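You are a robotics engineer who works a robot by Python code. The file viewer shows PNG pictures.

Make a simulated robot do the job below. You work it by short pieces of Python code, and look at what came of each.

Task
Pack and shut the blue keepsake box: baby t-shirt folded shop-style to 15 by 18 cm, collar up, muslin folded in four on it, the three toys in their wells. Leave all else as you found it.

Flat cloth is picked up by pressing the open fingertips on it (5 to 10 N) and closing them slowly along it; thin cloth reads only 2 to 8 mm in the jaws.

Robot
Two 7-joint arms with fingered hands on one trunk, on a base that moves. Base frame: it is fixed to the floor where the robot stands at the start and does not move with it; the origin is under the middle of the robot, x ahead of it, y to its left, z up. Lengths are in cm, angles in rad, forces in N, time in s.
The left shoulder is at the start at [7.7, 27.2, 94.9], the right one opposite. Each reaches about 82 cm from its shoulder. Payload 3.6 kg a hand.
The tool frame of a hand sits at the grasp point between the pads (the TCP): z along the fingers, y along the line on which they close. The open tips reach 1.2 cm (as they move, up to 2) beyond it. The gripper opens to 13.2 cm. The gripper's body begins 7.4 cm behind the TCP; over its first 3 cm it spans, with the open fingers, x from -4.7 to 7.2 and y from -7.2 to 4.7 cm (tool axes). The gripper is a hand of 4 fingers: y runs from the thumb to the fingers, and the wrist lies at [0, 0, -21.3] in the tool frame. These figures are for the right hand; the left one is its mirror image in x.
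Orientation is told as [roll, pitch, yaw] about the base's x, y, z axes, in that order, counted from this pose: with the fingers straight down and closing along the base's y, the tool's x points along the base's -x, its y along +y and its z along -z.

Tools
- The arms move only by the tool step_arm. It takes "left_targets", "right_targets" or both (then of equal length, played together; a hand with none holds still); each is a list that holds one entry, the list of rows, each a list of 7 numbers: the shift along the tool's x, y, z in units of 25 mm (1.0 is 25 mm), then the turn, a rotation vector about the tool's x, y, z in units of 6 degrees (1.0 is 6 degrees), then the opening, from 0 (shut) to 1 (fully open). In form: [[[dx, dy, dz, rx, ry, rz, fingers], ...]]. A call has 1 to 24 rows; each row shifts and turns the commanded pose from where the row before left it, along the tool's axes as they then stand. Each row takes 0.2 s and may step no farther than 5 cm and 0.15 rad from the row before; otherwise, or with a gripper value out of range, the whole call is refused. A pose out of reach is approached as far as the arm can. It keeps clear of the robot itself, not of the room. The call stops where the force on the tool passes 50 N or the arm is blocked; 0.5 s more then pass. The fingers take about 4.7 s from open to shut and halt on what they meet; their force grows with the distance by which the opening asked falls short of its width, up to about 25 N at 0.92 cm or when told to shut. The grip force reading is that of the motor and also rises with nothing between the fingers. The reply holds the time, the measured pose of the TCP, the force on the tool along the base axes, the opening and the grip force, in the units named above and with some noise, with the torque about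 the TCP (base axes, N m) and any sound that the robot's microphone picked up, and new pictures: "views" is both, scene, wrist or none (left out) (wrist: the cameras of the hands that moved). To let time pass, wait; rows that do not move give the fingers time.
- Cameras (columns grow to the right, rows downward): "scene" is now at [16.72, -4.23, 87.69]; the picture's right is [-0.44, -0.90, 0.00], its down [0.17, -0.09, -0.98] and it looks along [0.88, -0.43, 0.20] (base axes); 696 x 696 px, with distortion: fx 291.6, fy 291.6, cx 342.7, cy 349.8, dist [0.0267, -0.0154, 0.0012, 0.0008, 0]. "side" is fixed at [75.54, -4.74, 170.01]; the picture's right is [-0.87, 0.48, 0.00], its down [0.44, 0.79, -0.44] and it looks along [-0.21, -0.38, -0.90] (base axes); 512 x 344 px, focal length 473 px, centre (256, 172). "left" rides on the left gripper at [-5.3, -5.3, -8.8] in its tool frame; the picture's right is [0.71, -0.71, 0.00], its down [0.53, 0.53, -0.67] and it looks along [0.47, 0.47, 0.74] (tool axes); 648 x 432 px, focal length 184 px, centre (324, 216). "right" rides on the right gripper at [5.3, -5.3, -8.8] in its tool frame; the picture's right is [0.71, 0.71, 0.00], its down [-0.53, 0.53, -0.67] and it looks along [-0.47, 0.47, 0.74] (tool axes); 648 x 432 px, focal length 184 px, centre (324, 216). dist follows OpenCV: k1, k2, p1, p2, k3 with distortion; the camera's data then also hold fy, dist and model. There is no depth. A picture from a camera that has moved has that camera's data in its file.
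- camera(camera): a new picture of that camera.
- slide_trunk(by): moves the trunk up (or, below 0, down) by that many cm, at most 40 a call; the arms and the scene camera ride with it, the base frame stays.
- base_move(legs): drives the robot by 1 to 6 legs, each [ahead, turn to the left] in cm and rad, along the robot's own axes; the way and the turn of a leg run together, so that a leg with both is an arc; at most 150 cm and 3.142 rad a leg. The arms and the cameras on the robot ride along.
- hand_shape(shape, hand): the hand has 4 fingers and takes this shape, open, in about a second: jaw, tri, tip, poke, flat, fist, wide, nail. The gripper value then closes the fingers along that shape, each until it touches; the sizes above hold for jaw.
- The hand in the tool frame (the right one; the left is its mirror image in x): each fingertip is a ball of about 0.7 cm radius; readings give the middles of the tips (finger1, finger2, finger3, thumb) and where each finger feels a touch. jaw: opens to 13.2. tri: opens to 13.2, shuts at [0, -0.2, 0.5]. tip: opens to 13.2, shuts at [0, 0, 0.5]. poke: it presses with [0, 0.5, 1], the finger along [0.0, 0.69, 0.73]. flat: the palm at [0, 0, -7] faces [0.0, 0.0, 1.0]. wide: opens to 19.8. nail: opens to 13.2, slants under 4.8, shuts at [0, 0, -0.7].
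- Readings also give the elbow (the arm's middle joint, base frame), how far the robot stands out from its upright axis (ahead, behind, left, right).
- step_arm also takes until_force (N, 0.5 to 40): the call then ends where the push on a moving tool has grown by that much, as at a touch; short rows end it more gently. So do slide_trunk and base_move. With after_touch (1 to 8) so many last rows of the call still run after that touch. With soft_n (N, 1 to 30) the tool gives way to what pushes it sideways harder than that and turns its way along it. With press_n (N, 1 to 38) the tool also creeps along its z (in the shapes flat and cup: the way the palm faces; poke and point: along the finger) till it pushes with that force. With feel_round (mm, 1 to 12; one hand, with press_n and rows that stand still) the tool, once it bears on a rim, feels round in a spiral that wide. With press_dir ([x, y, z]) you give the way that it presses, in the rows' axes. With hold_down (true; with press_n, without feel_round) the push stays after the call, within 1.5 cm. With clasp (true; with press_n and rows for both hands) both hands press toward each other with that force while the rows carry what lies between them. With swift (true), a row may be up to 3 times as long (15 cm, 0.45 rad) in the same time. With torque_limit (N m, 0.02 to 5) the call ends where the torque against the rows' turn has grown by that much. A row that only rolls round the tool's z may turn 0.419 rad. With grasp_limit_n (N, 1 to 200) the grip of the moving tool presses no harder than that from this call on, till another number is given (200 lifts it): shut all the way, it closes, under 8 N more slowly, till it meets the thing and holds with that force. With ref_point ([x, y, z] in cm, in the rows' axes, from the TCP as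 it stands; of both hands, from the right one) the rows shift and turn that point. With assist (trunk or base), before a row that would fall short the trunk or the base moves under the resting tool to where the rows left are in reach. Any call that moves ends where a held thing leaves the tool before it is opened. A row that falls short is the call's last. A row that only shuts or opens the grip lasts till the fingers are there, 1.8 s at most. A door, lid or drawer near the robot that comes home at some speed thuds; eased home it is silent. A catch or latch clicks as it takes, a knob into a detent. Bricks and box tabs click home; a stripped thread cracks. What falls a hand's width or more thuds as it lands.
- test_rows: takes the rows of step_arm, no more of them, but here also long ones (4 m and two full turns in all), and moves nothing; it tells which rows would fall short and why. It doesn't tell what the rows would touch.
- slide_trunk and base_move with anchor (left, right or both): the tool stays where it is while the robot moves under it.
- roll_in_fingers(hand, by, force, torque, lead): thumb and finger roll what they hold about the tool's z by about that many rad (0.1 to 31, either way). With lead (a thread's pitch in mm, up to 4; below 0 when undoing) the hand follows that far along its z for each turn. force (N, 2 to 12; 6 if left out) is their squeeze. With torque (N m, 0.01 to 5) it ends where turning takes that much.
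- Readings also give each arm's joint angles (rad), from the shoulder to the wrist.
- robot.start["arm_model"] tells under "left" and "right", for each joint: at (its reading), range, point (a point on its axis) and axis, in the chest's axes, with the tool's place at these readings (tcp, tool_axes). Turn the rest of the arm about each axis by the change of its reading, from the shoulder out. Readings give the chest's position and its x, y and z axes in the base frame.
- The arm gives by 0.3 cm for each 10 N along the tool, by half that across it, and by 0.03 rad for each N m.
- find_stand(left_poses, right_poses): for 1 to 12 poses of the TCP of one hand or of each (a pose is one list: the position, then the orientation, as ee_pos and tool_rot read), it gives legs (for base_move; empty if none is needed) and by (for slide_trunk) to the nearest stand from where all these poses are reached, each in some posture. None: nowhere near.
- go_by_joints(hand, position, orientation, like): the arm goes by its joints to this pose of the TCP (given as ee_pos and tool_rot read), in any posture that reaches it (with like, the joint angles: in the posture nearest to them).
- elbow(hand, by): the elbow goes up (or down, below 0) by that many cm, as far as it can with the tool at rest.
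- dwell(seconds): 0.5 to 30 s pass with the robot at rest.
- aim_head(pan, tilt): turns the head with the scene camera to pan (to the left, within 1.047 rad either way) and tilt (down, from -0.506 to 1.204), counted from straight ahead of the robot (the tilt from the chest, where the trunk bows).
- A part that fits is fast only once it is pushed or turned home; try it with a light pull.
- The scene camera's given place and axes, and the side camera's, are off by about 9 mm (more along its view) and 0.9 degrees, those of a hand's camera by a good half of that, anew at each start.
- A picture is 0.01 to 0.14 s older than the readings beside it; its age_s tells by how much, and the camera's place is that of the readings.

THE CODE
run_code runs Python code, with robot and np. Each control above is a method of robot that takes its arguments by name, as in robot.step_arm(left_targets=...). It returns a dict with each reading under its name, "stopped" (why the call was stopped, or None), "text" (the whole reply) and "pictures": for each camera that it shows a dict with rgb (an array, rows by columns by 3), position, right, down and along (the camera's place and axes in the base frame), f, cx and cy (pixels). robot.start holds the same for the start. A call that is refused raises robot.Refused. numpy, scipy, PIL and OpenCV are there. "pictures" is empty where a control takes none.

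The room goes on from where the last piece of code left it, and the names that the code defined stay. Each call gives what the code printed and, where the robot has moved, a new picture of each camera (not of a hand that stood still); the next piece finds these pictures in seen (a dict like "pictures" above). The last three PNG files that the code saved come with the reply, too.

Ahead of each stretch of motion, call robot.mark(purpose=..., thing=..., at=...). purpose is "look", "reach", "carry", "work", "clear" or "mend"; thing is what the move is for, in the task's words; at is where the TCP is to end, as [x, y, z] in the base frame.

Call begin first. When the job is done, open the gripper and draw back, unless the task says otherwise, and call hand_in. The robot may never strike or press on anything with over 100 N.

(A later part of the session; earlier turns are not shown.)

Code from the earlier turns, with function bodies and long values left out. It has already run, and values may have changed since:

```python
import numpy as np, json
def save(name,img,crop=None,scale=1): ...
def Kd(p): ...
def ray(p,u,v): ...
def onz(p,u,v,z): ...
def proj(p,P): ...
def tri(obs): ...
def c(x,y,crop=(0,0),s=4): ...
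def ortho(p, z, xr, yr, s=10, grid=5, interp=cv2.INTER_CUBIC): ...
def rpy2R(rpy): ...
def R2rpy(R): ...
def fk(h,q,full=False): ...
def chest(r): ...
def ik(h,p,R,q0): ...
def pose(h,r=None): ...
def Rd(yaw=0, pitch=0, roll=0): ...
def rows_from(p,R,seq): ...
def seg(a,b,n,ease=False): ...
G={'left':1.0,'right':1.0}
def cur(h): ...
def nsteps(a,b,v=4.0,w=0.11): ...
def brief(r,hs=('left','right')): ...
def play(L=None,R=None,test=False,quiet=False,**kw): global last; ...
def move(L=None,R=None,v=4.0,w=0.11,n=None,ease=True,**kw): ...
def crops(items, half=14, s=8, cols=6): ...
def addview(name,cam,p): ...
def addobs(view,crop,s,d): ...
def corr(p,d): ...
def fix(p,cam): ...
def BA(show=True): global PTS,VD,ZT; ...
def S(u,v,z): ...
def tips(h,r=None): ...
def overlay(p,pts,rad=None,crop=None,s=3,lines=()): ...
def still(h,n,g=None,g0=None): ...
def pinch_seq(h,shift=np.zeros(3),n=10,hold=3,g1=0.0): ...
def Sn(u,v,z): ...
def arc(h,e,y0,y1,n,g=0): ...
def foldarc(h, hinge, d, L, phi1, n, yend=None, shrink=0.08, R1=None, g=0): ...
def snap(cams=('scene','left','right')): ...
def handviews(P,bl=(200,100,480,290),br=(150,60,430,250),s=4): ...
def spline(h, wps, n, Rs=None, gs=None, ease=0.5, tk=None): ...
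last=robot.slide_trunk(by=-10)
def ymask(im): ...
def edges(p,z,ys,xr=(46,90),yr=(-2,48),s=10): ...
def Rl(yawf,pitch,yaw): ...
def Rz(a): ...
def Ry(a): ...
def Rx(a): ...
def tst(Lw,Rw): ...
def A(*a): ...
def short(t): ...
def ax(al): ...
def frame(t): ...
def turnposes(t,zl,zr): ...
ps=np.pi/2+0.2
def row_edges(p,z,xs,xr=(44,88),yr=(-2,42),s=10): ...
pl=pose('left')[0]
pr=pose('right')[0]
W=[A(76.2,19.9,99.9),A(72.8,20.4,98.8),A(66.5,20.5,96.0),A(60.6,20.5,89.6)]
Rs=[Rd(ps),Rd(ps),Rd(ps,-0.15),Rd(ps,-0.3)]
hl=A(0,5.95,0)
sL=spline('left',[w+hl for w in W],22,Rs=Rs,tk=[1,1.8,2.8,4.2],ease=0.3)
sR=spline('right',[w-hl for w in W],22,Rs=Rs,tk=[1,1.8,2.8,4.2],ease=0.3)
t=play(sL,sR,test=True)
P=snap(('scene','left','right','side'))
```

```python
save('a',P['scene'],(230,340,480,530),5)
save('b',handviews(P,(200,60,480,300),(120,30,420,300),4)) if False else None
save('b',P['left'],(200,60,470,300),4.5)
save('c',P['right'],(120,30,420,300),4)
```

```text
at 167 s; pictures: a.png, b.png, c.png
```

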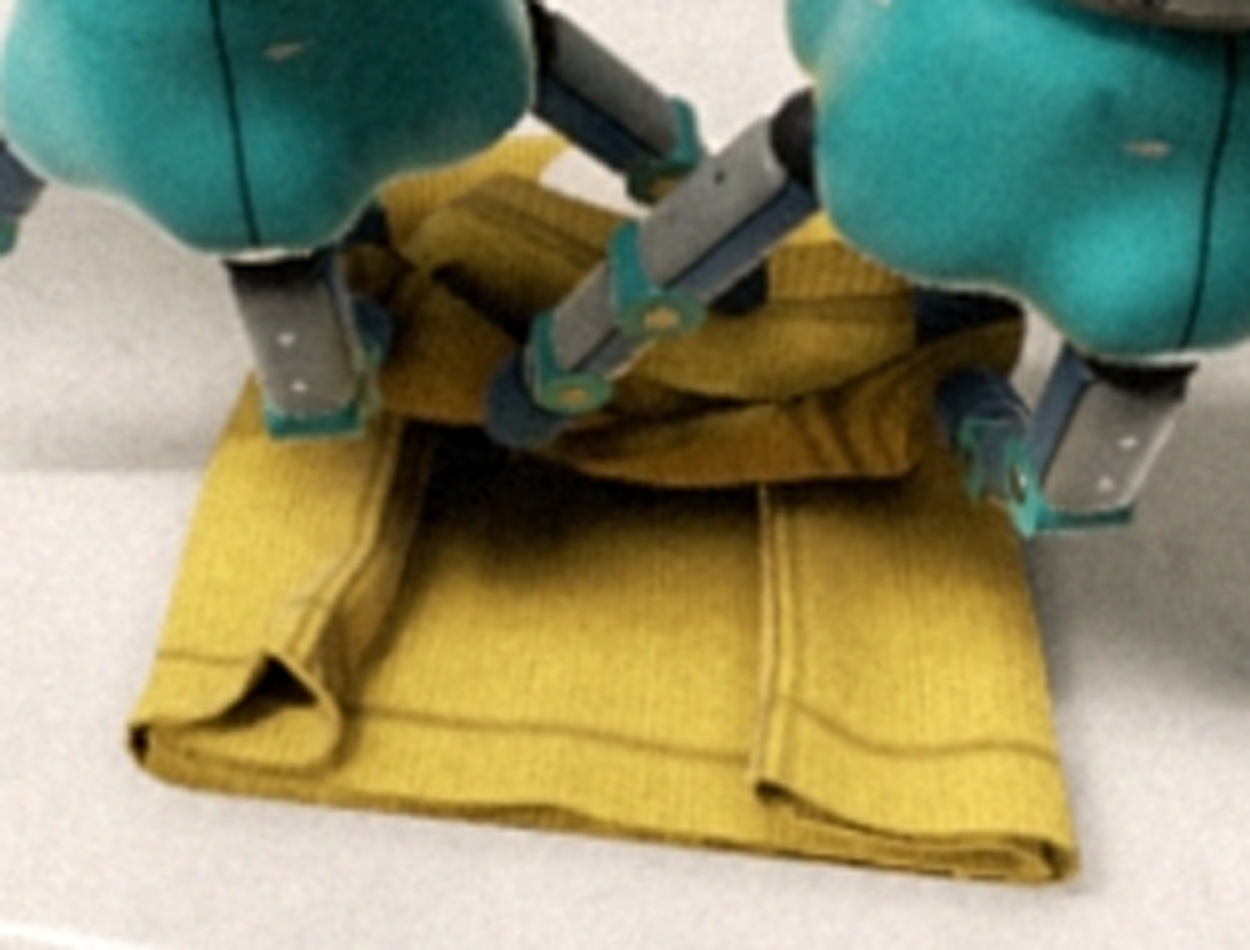

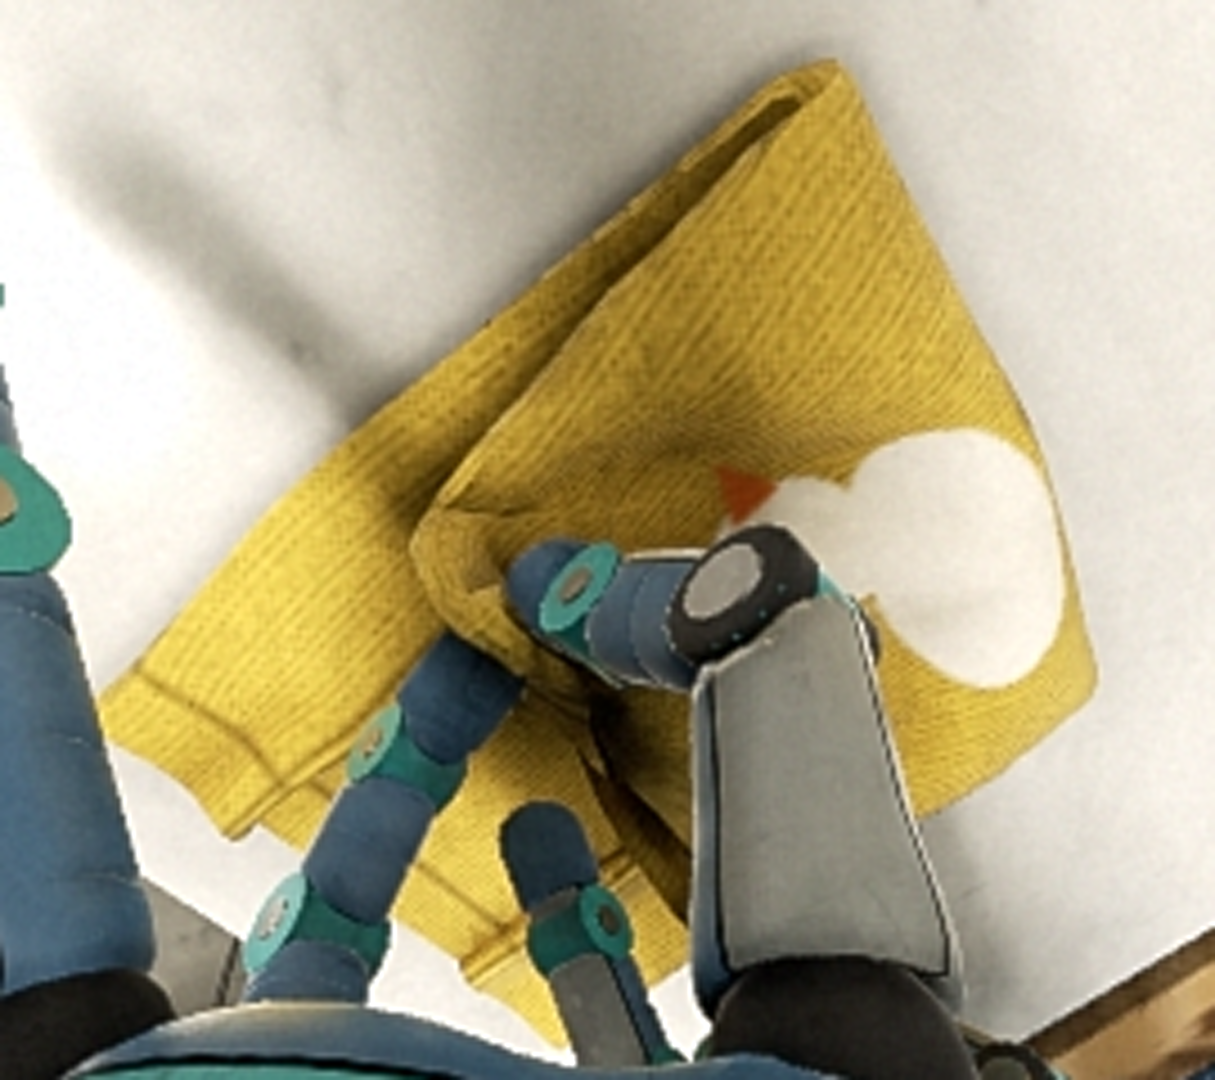

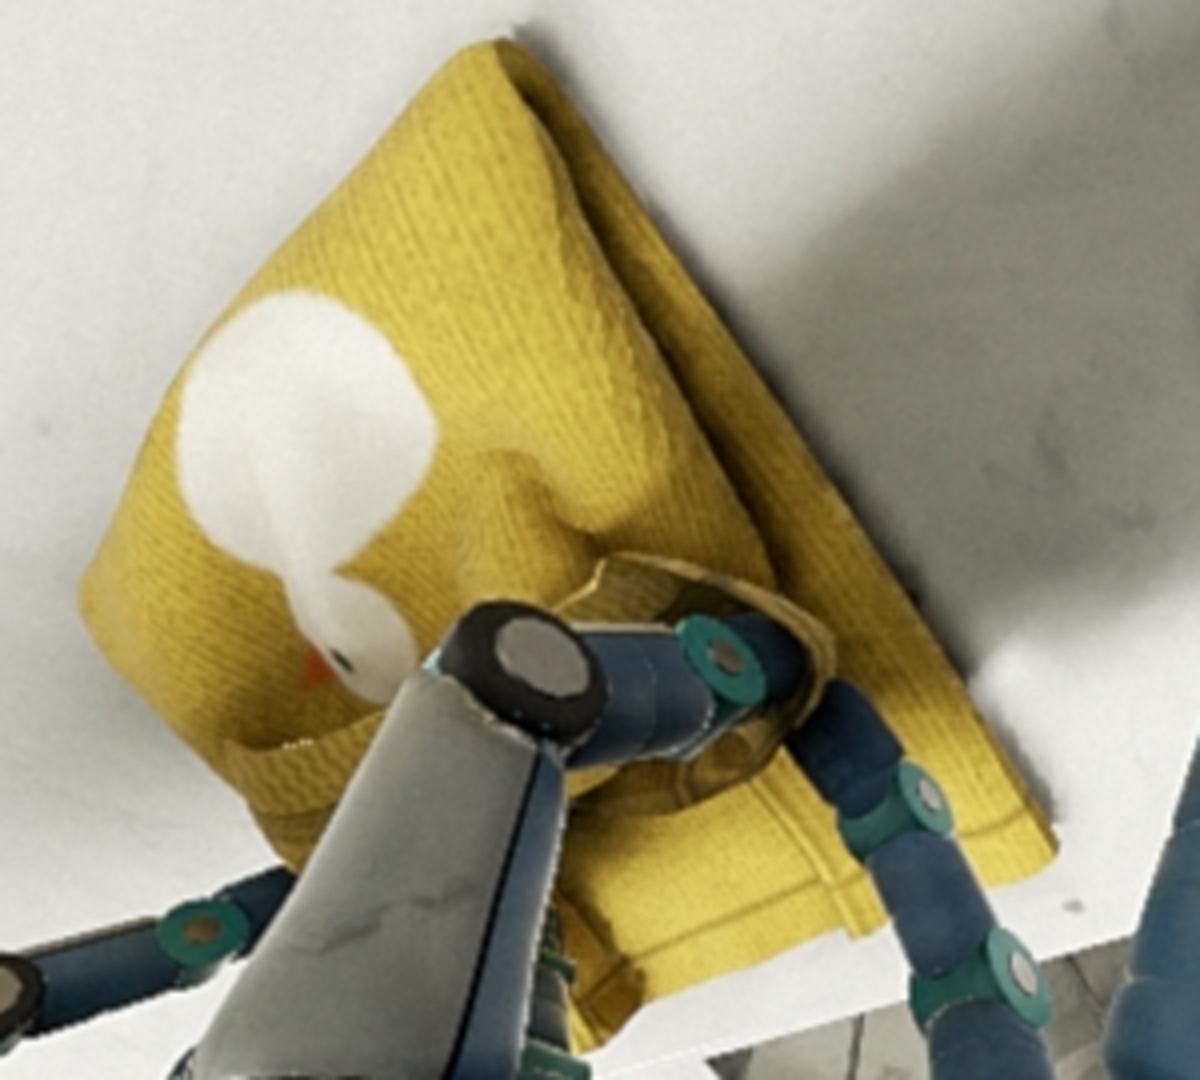

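```python
robot.mark(purpose='work',thing='baby t-shirt',at=[58.4,20.9,89.2])
ps=np.pi/2+0.2
pl,Rl_,_=cur('left'); pr,Rr_,_=cur('right')
def rel(p,R):
    s=[]
    for k,g in enumerate([0.0,0.12,0.17,0.22,0.22,0.22]):
        t=(k+1)/6
        s.append((p+A(-2.2,0.4,-0.4)*t,R,g))
    return s
play(rel(pl,Rl_),rel(pr,Rr_))
print(tips('left'),tips('right'))
P=snap(); P38=P
save('a',P['scene'],(230,340,480,530),5)
save('b',P['left'],(200,60,470,300),4)
save('c',P['right'],(120,30,420,300),3.6)
```

```text
t 168.2 stopped None base [21.76, 18.71, -0.003] chest [22.13, 18.67, 119.78]
  left [58.44, 26.86, 89.16] [-0.29, 0.061, 1.761] F [-0.2, -0.3, -0.8] w 2.78 gf 0.0 q [1.482, 0.607, -1.672, 2.119, -2.101, 1.311, 2.136]
  right [58.36, 14.95, 89.18] [-0.296, 0.059, 1.764] F [0.6, 0.8, -0.6] w 2.96 gf 0.1 q [1.667, 0.431, -1.796, 2.0, -1.997, 1.173, 1.833]
  > left joints allow a turn about the tool's z of: [4.189, -1.396]
  > right joints allow a turn about the tool's z of: [1.92, -3.316]
[[56.5  35.98 89.25]
 [56.67 26.44 87.99]
 [59.97 17.44 90.63]
 [60.65 27.28 89.23]] [[59.92  5.51 90.76]
 [56.56 14.47 88.17]
 [56.24 24.35 89.47]
 [60.44 15.39 89.35]]
at 168 s; pictures: scene, right, left, side, a.png, b.png, c.png
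```

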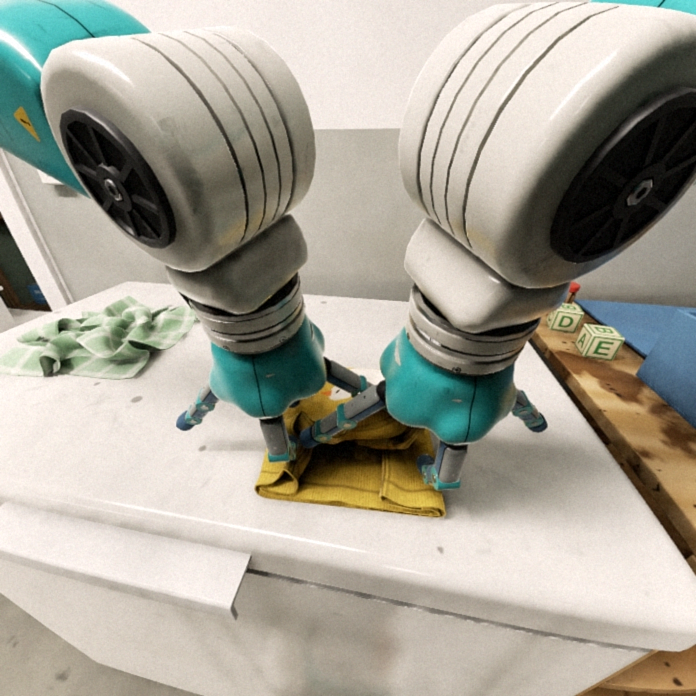

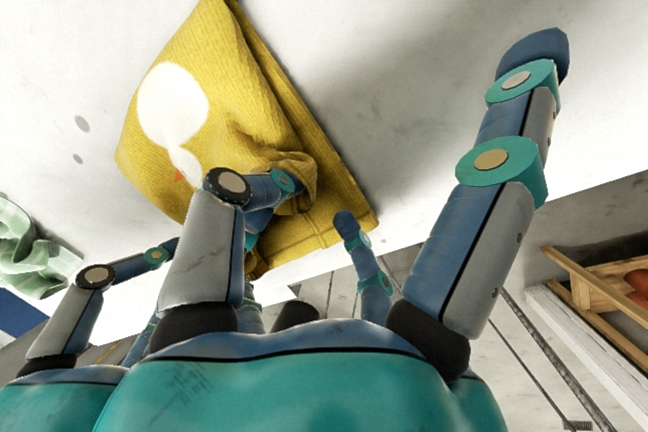

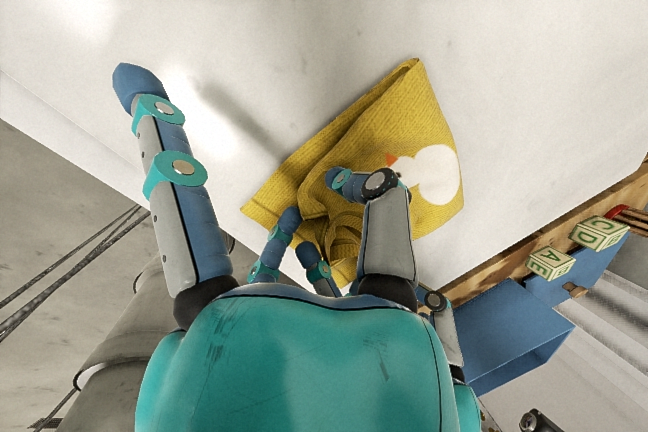

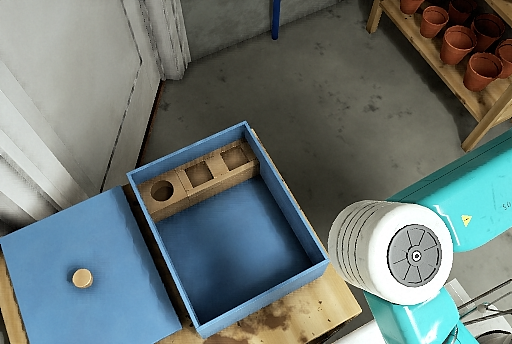

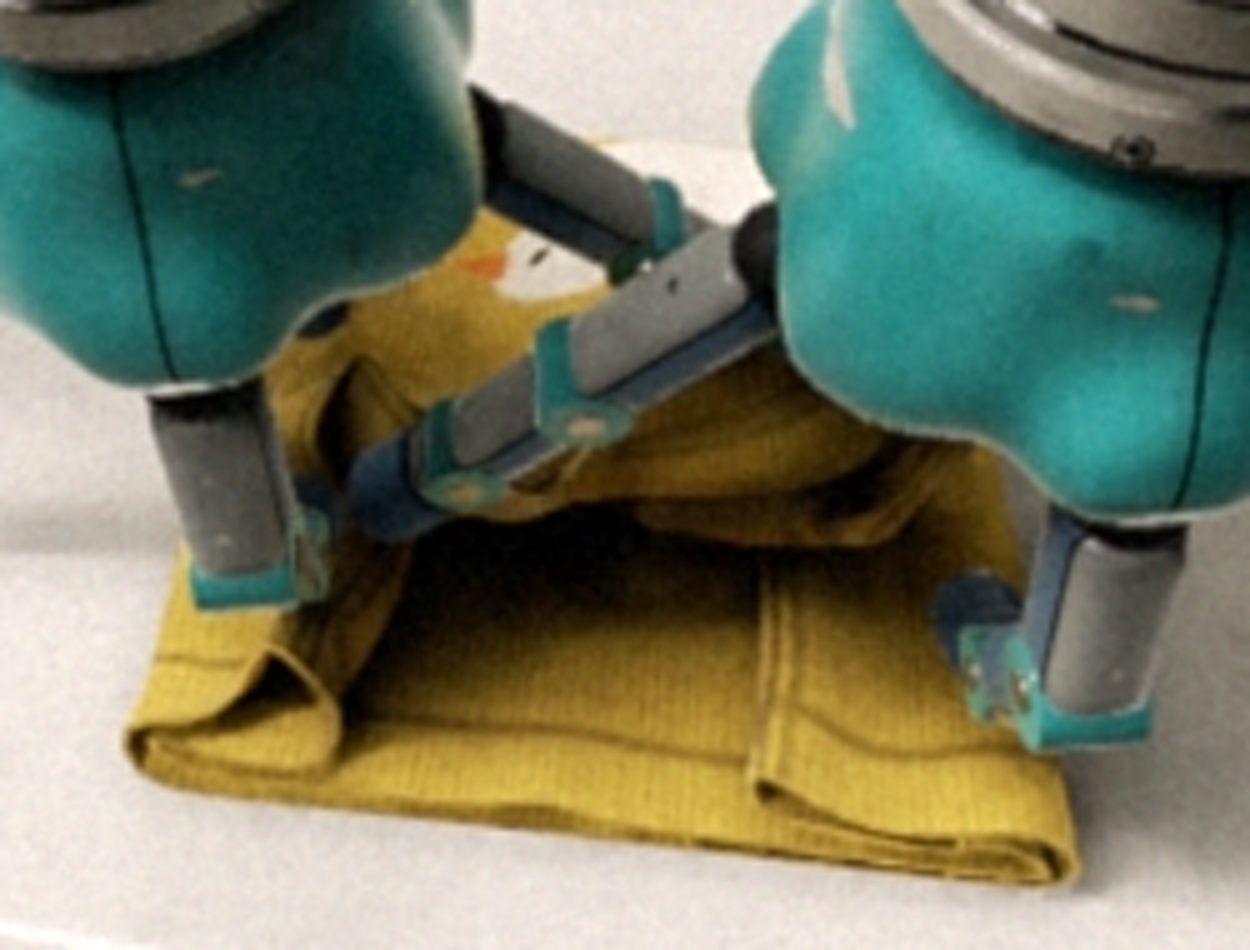

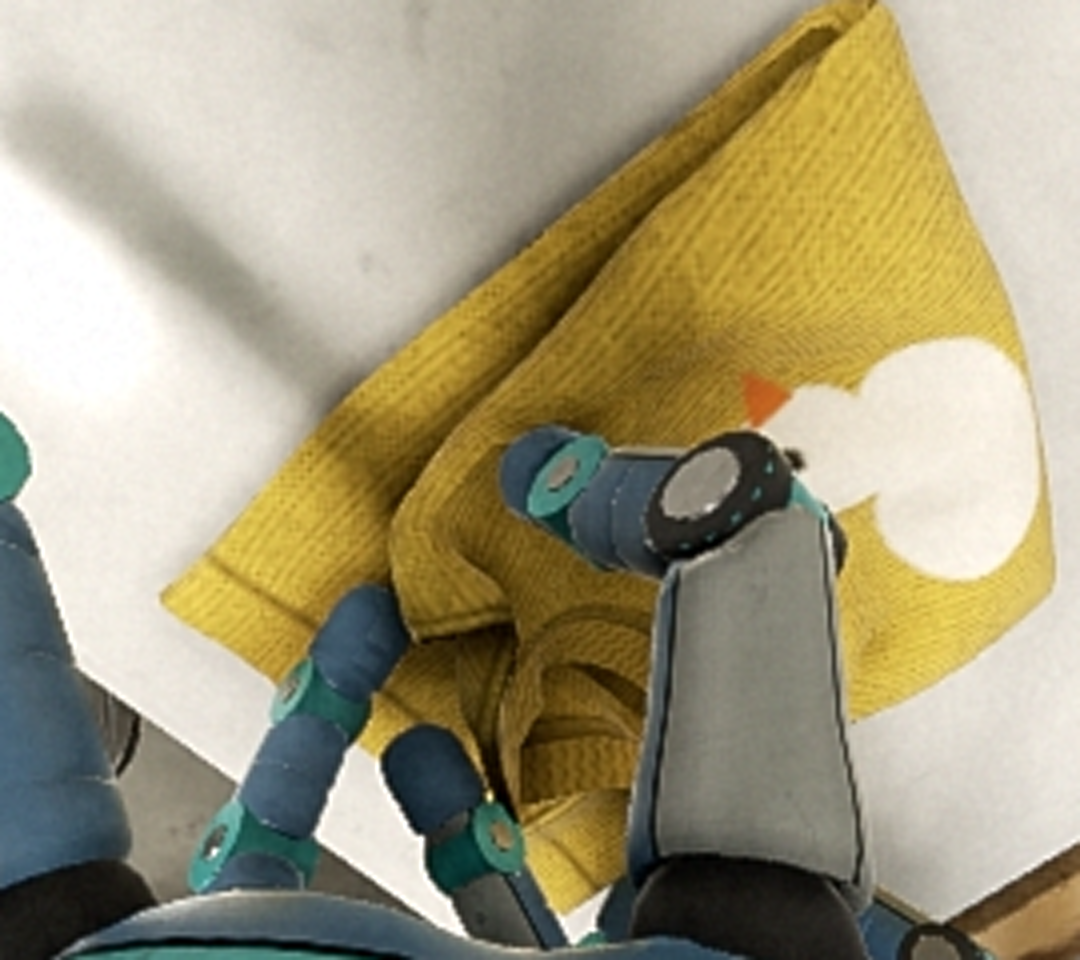

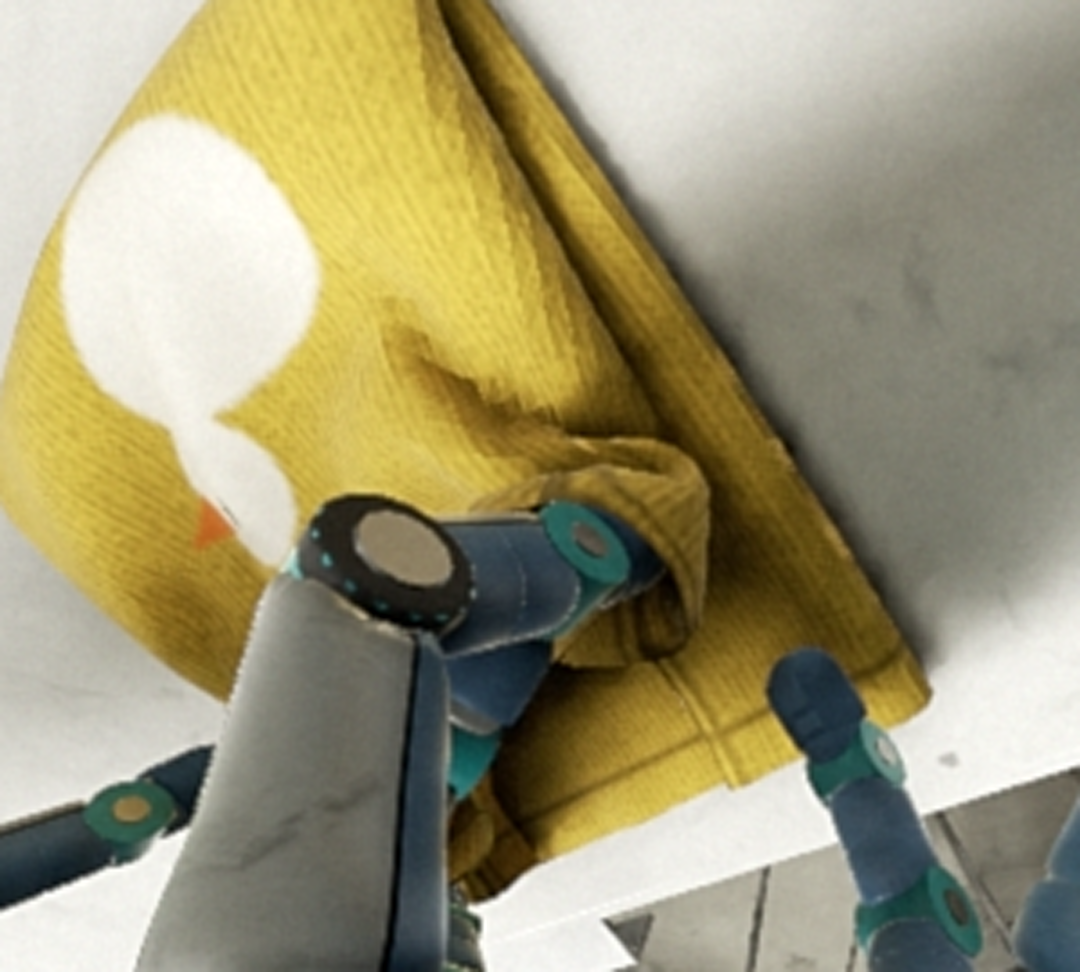

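```python
robot.mark(purpose='work',thing='baby t-shirt',at=[54.8,21,88.5])
Rn=Rd(ps,0.05)
move(L=(A(54.8,26.9,88.5),Rn,0.22),R=(A(54.8,14.8,88.6),Rn,0.22),n=7)
print(tips('left'),tips('right'))
P=snap(); P39=P
save('a',P['scene'],(230,360,480,550),5)
save('b',P['left'],(200,30,470,300),4)
save('c',P['right'],(120,0,420,300),3.6)
```

```text
t 170.0 stopped None base [21.76, 18.71, -0.003] chest [22.14, 18.67, 119.97]
  left [54.77, 26.88, 88.51] [0.049, -0.016, 1.768] F [0.0, -0.2, 0.0] w 2.78 gf 0.0 q [1.445, 0.616, -1.614, 1.998, -1.712, 1.248, 1.885]
  right [54.87, 14.74, 88.62] [0.054, -0.01, 1.771] F [-0.2, -0.1, -0.4] w 2.96 gf 0.0 q [1.593, 0.468, -1.719, 1.881, -1.597, 1.124, 1.503]
  > left joints allow a turn about the tool's z of: [4.887, -1.047]
  > right joints allow a turn about the tool's z of: [1.396, -4.363]
[[52.99 36.   89.34]
 [52.7  26.47 88.01]
 [56.69 17.45 89.29]
 [56.87 27.3  87.82]] [[56.87  5.3  89.57]
 [52.83 14.26 88.3 ]
 [53.   24.15 89.62]
 [56.88 15.17 88.05]]
at 170 s; pictures: scene, right, left, side, a.png, b.png, c.png
```

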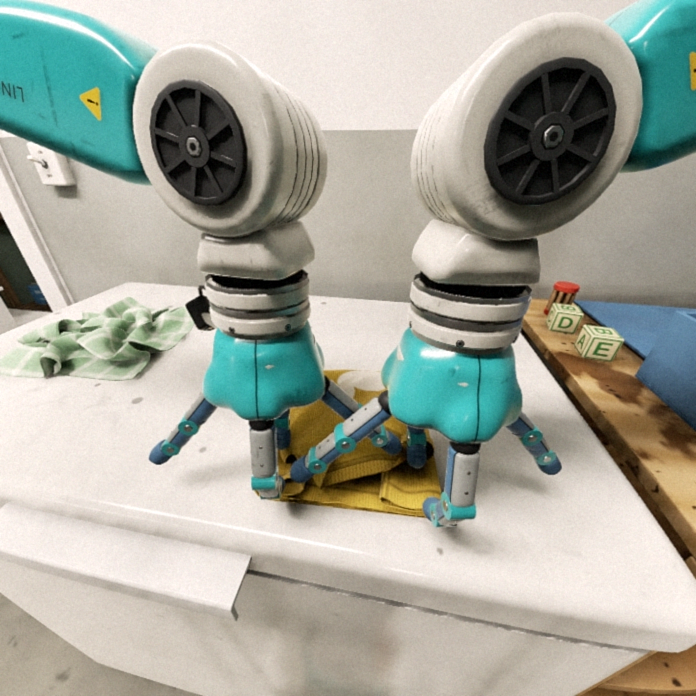

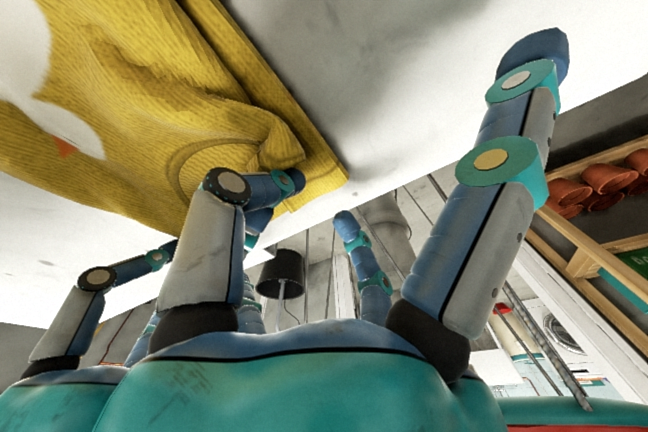

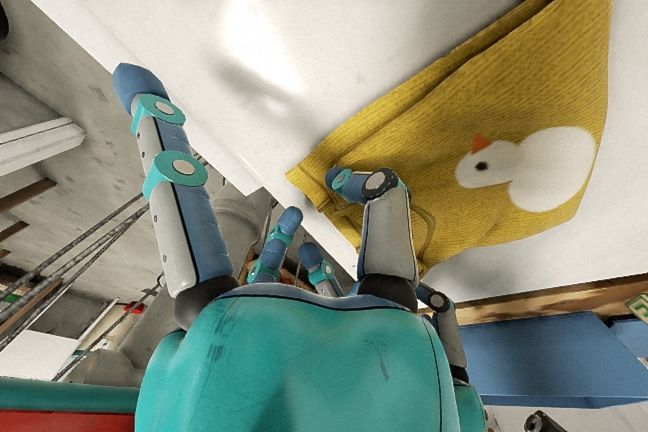

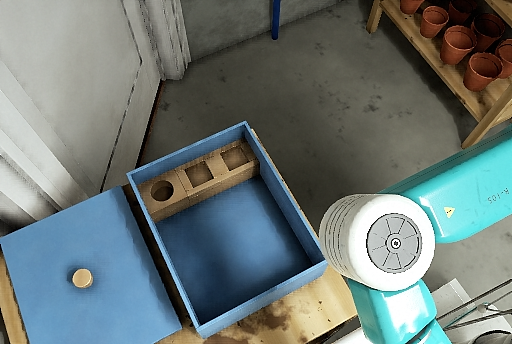

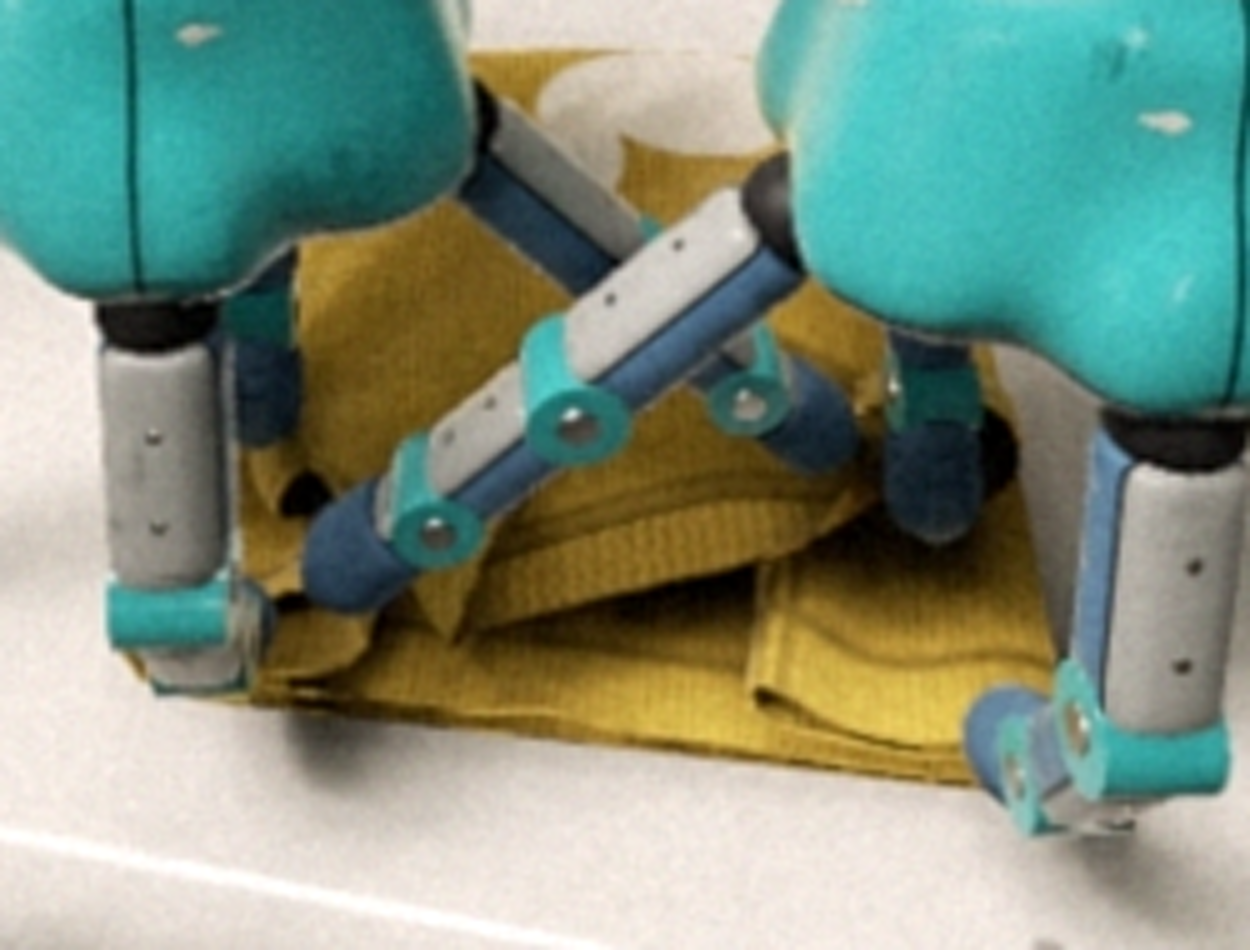

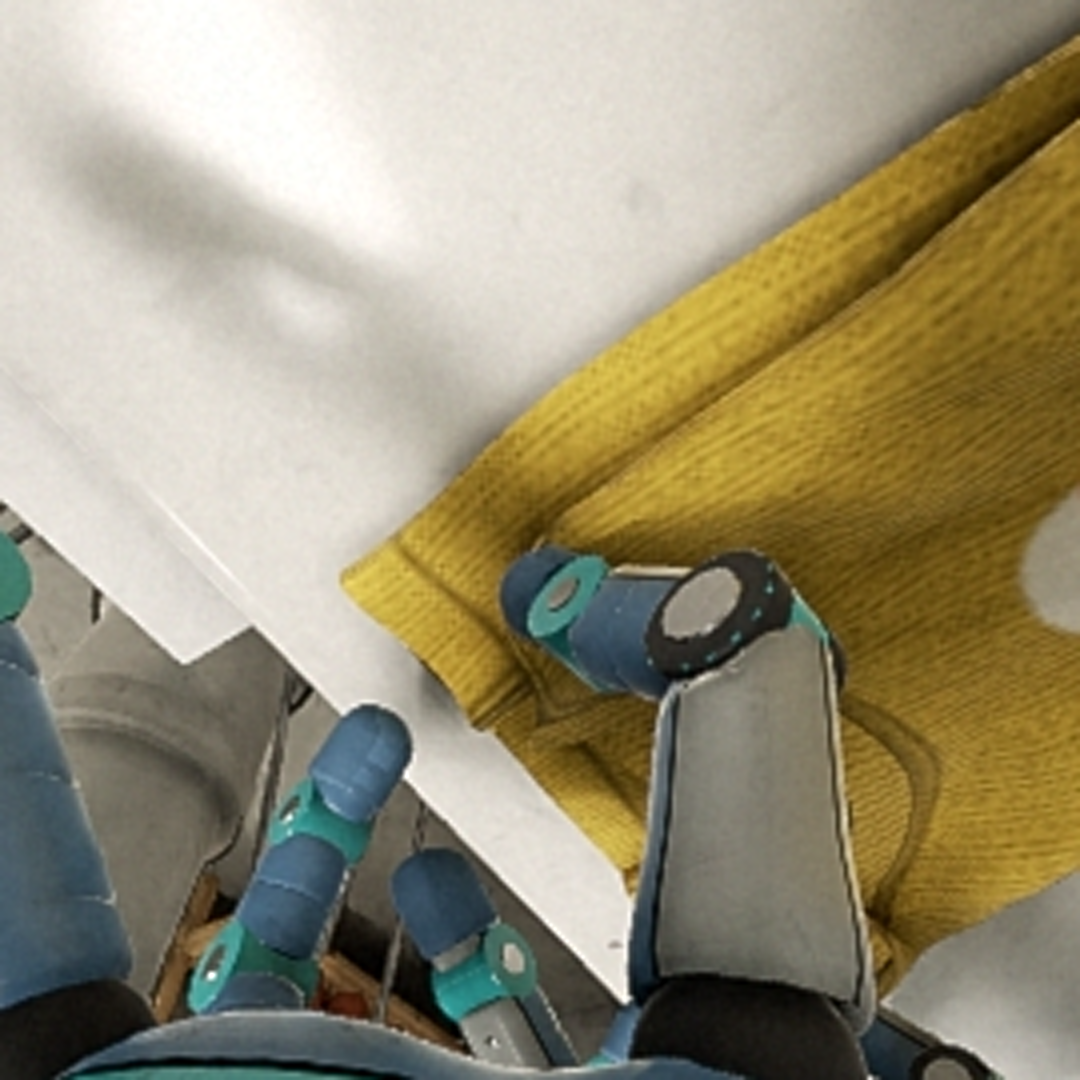

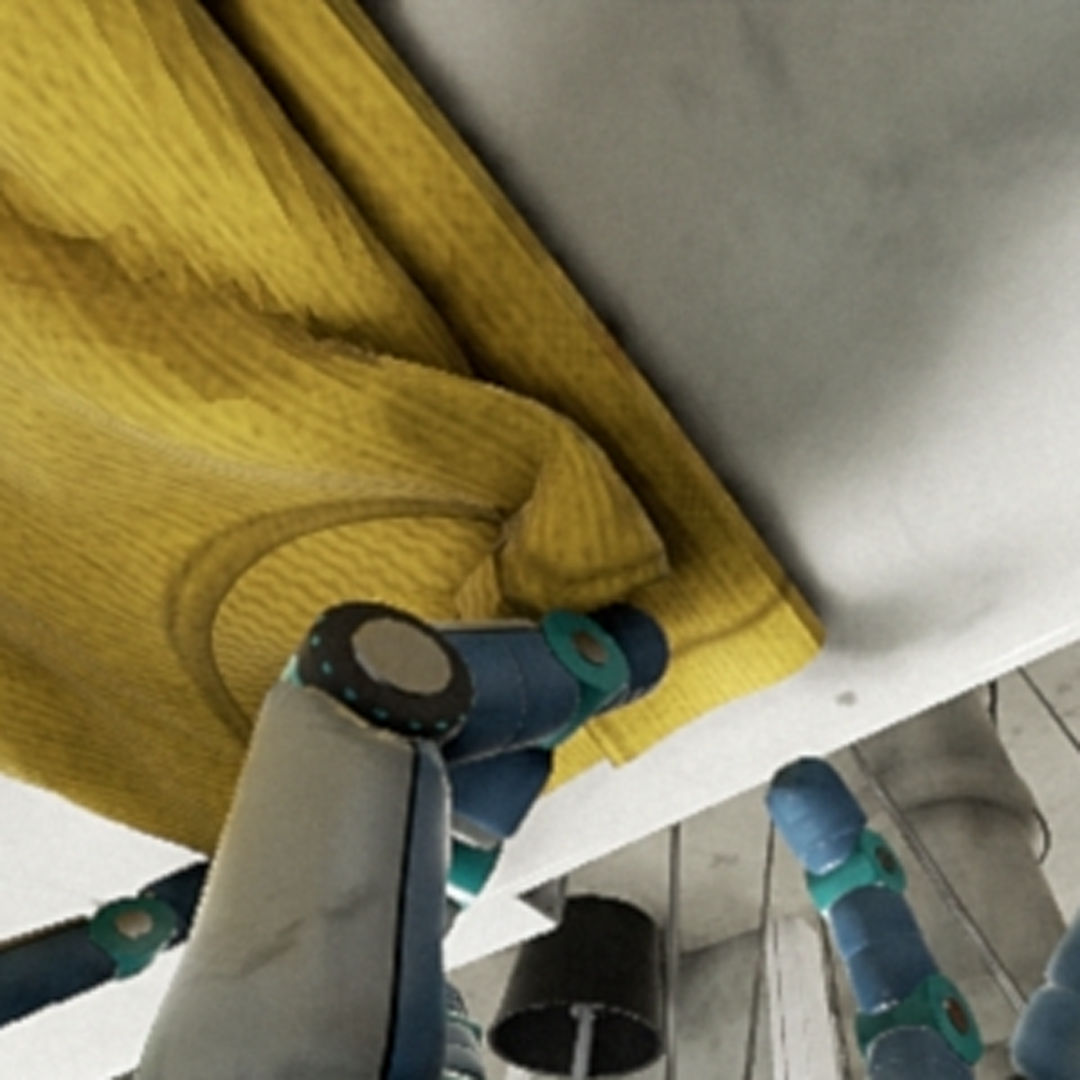

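```python
robot.mark(purpose='clear',thing='baby t-shirt',at=[60,11,97])
sl=spline('left',[A(54.8,27.5,91.5),A(57,33,98),A(60,37,100)],8,Rs=[Rn,Rd(ps-0.05,0),Rd(np.pi/2,-0.1)],gs=[0.22,0.25,0.27])
sr=spline('right',[A(54.9,14.4,91.5),A(57,12.5,95.5),A(60,11,97)],8,Rs=[Rn,Rd(ps-0.05,0),Rd(np.pi/2,-0.1)],gs=[0.22,0.25,0.27])
play(sl,sr)
P=snap(); P40=P
ims=[ortho(fix(P[k],k),86.2,(49,76),(8,34),22,grid=2) for k in ('scene','left','right')]
save('a',np.hstack(ims))
save('b',P['scene'],(230,340,480,550),5)
save('c',np.vstack([P['left']['rgb'],P['right']['rgb']]),None,1.7)
```

```text
t 172.2 stopped None base [21.76, 18.71, -0.003] chest [22.13, 18.69, 119.97]
  left [59.97, 37.1, 99.98] [-0.105, 0.003, 1.573] F [-0.2, -0.3, -0.5] w 3.36 gf 0.1 q [1.566, 1.059, -1.475, 2.19, -1.602, 1.333, 1.464]
  right [59.95, 10.95, 97.0] [-0.103, 0.0, 1.572] F [-0.2, 0.2, -0.6] w 3.64 gf 0.0 q [1.73, 0.672, -1.649, 1.99, -1.583, 1.199, 1.648]
  > left joints allow a turn about the tool's z of: [4.363, -1.396]
  > right joints allow a turn about the tool's z of: [1.222, -4.538]
at 172 s; pictures: scene, right, left, side, a.png, b.png, c.png
```

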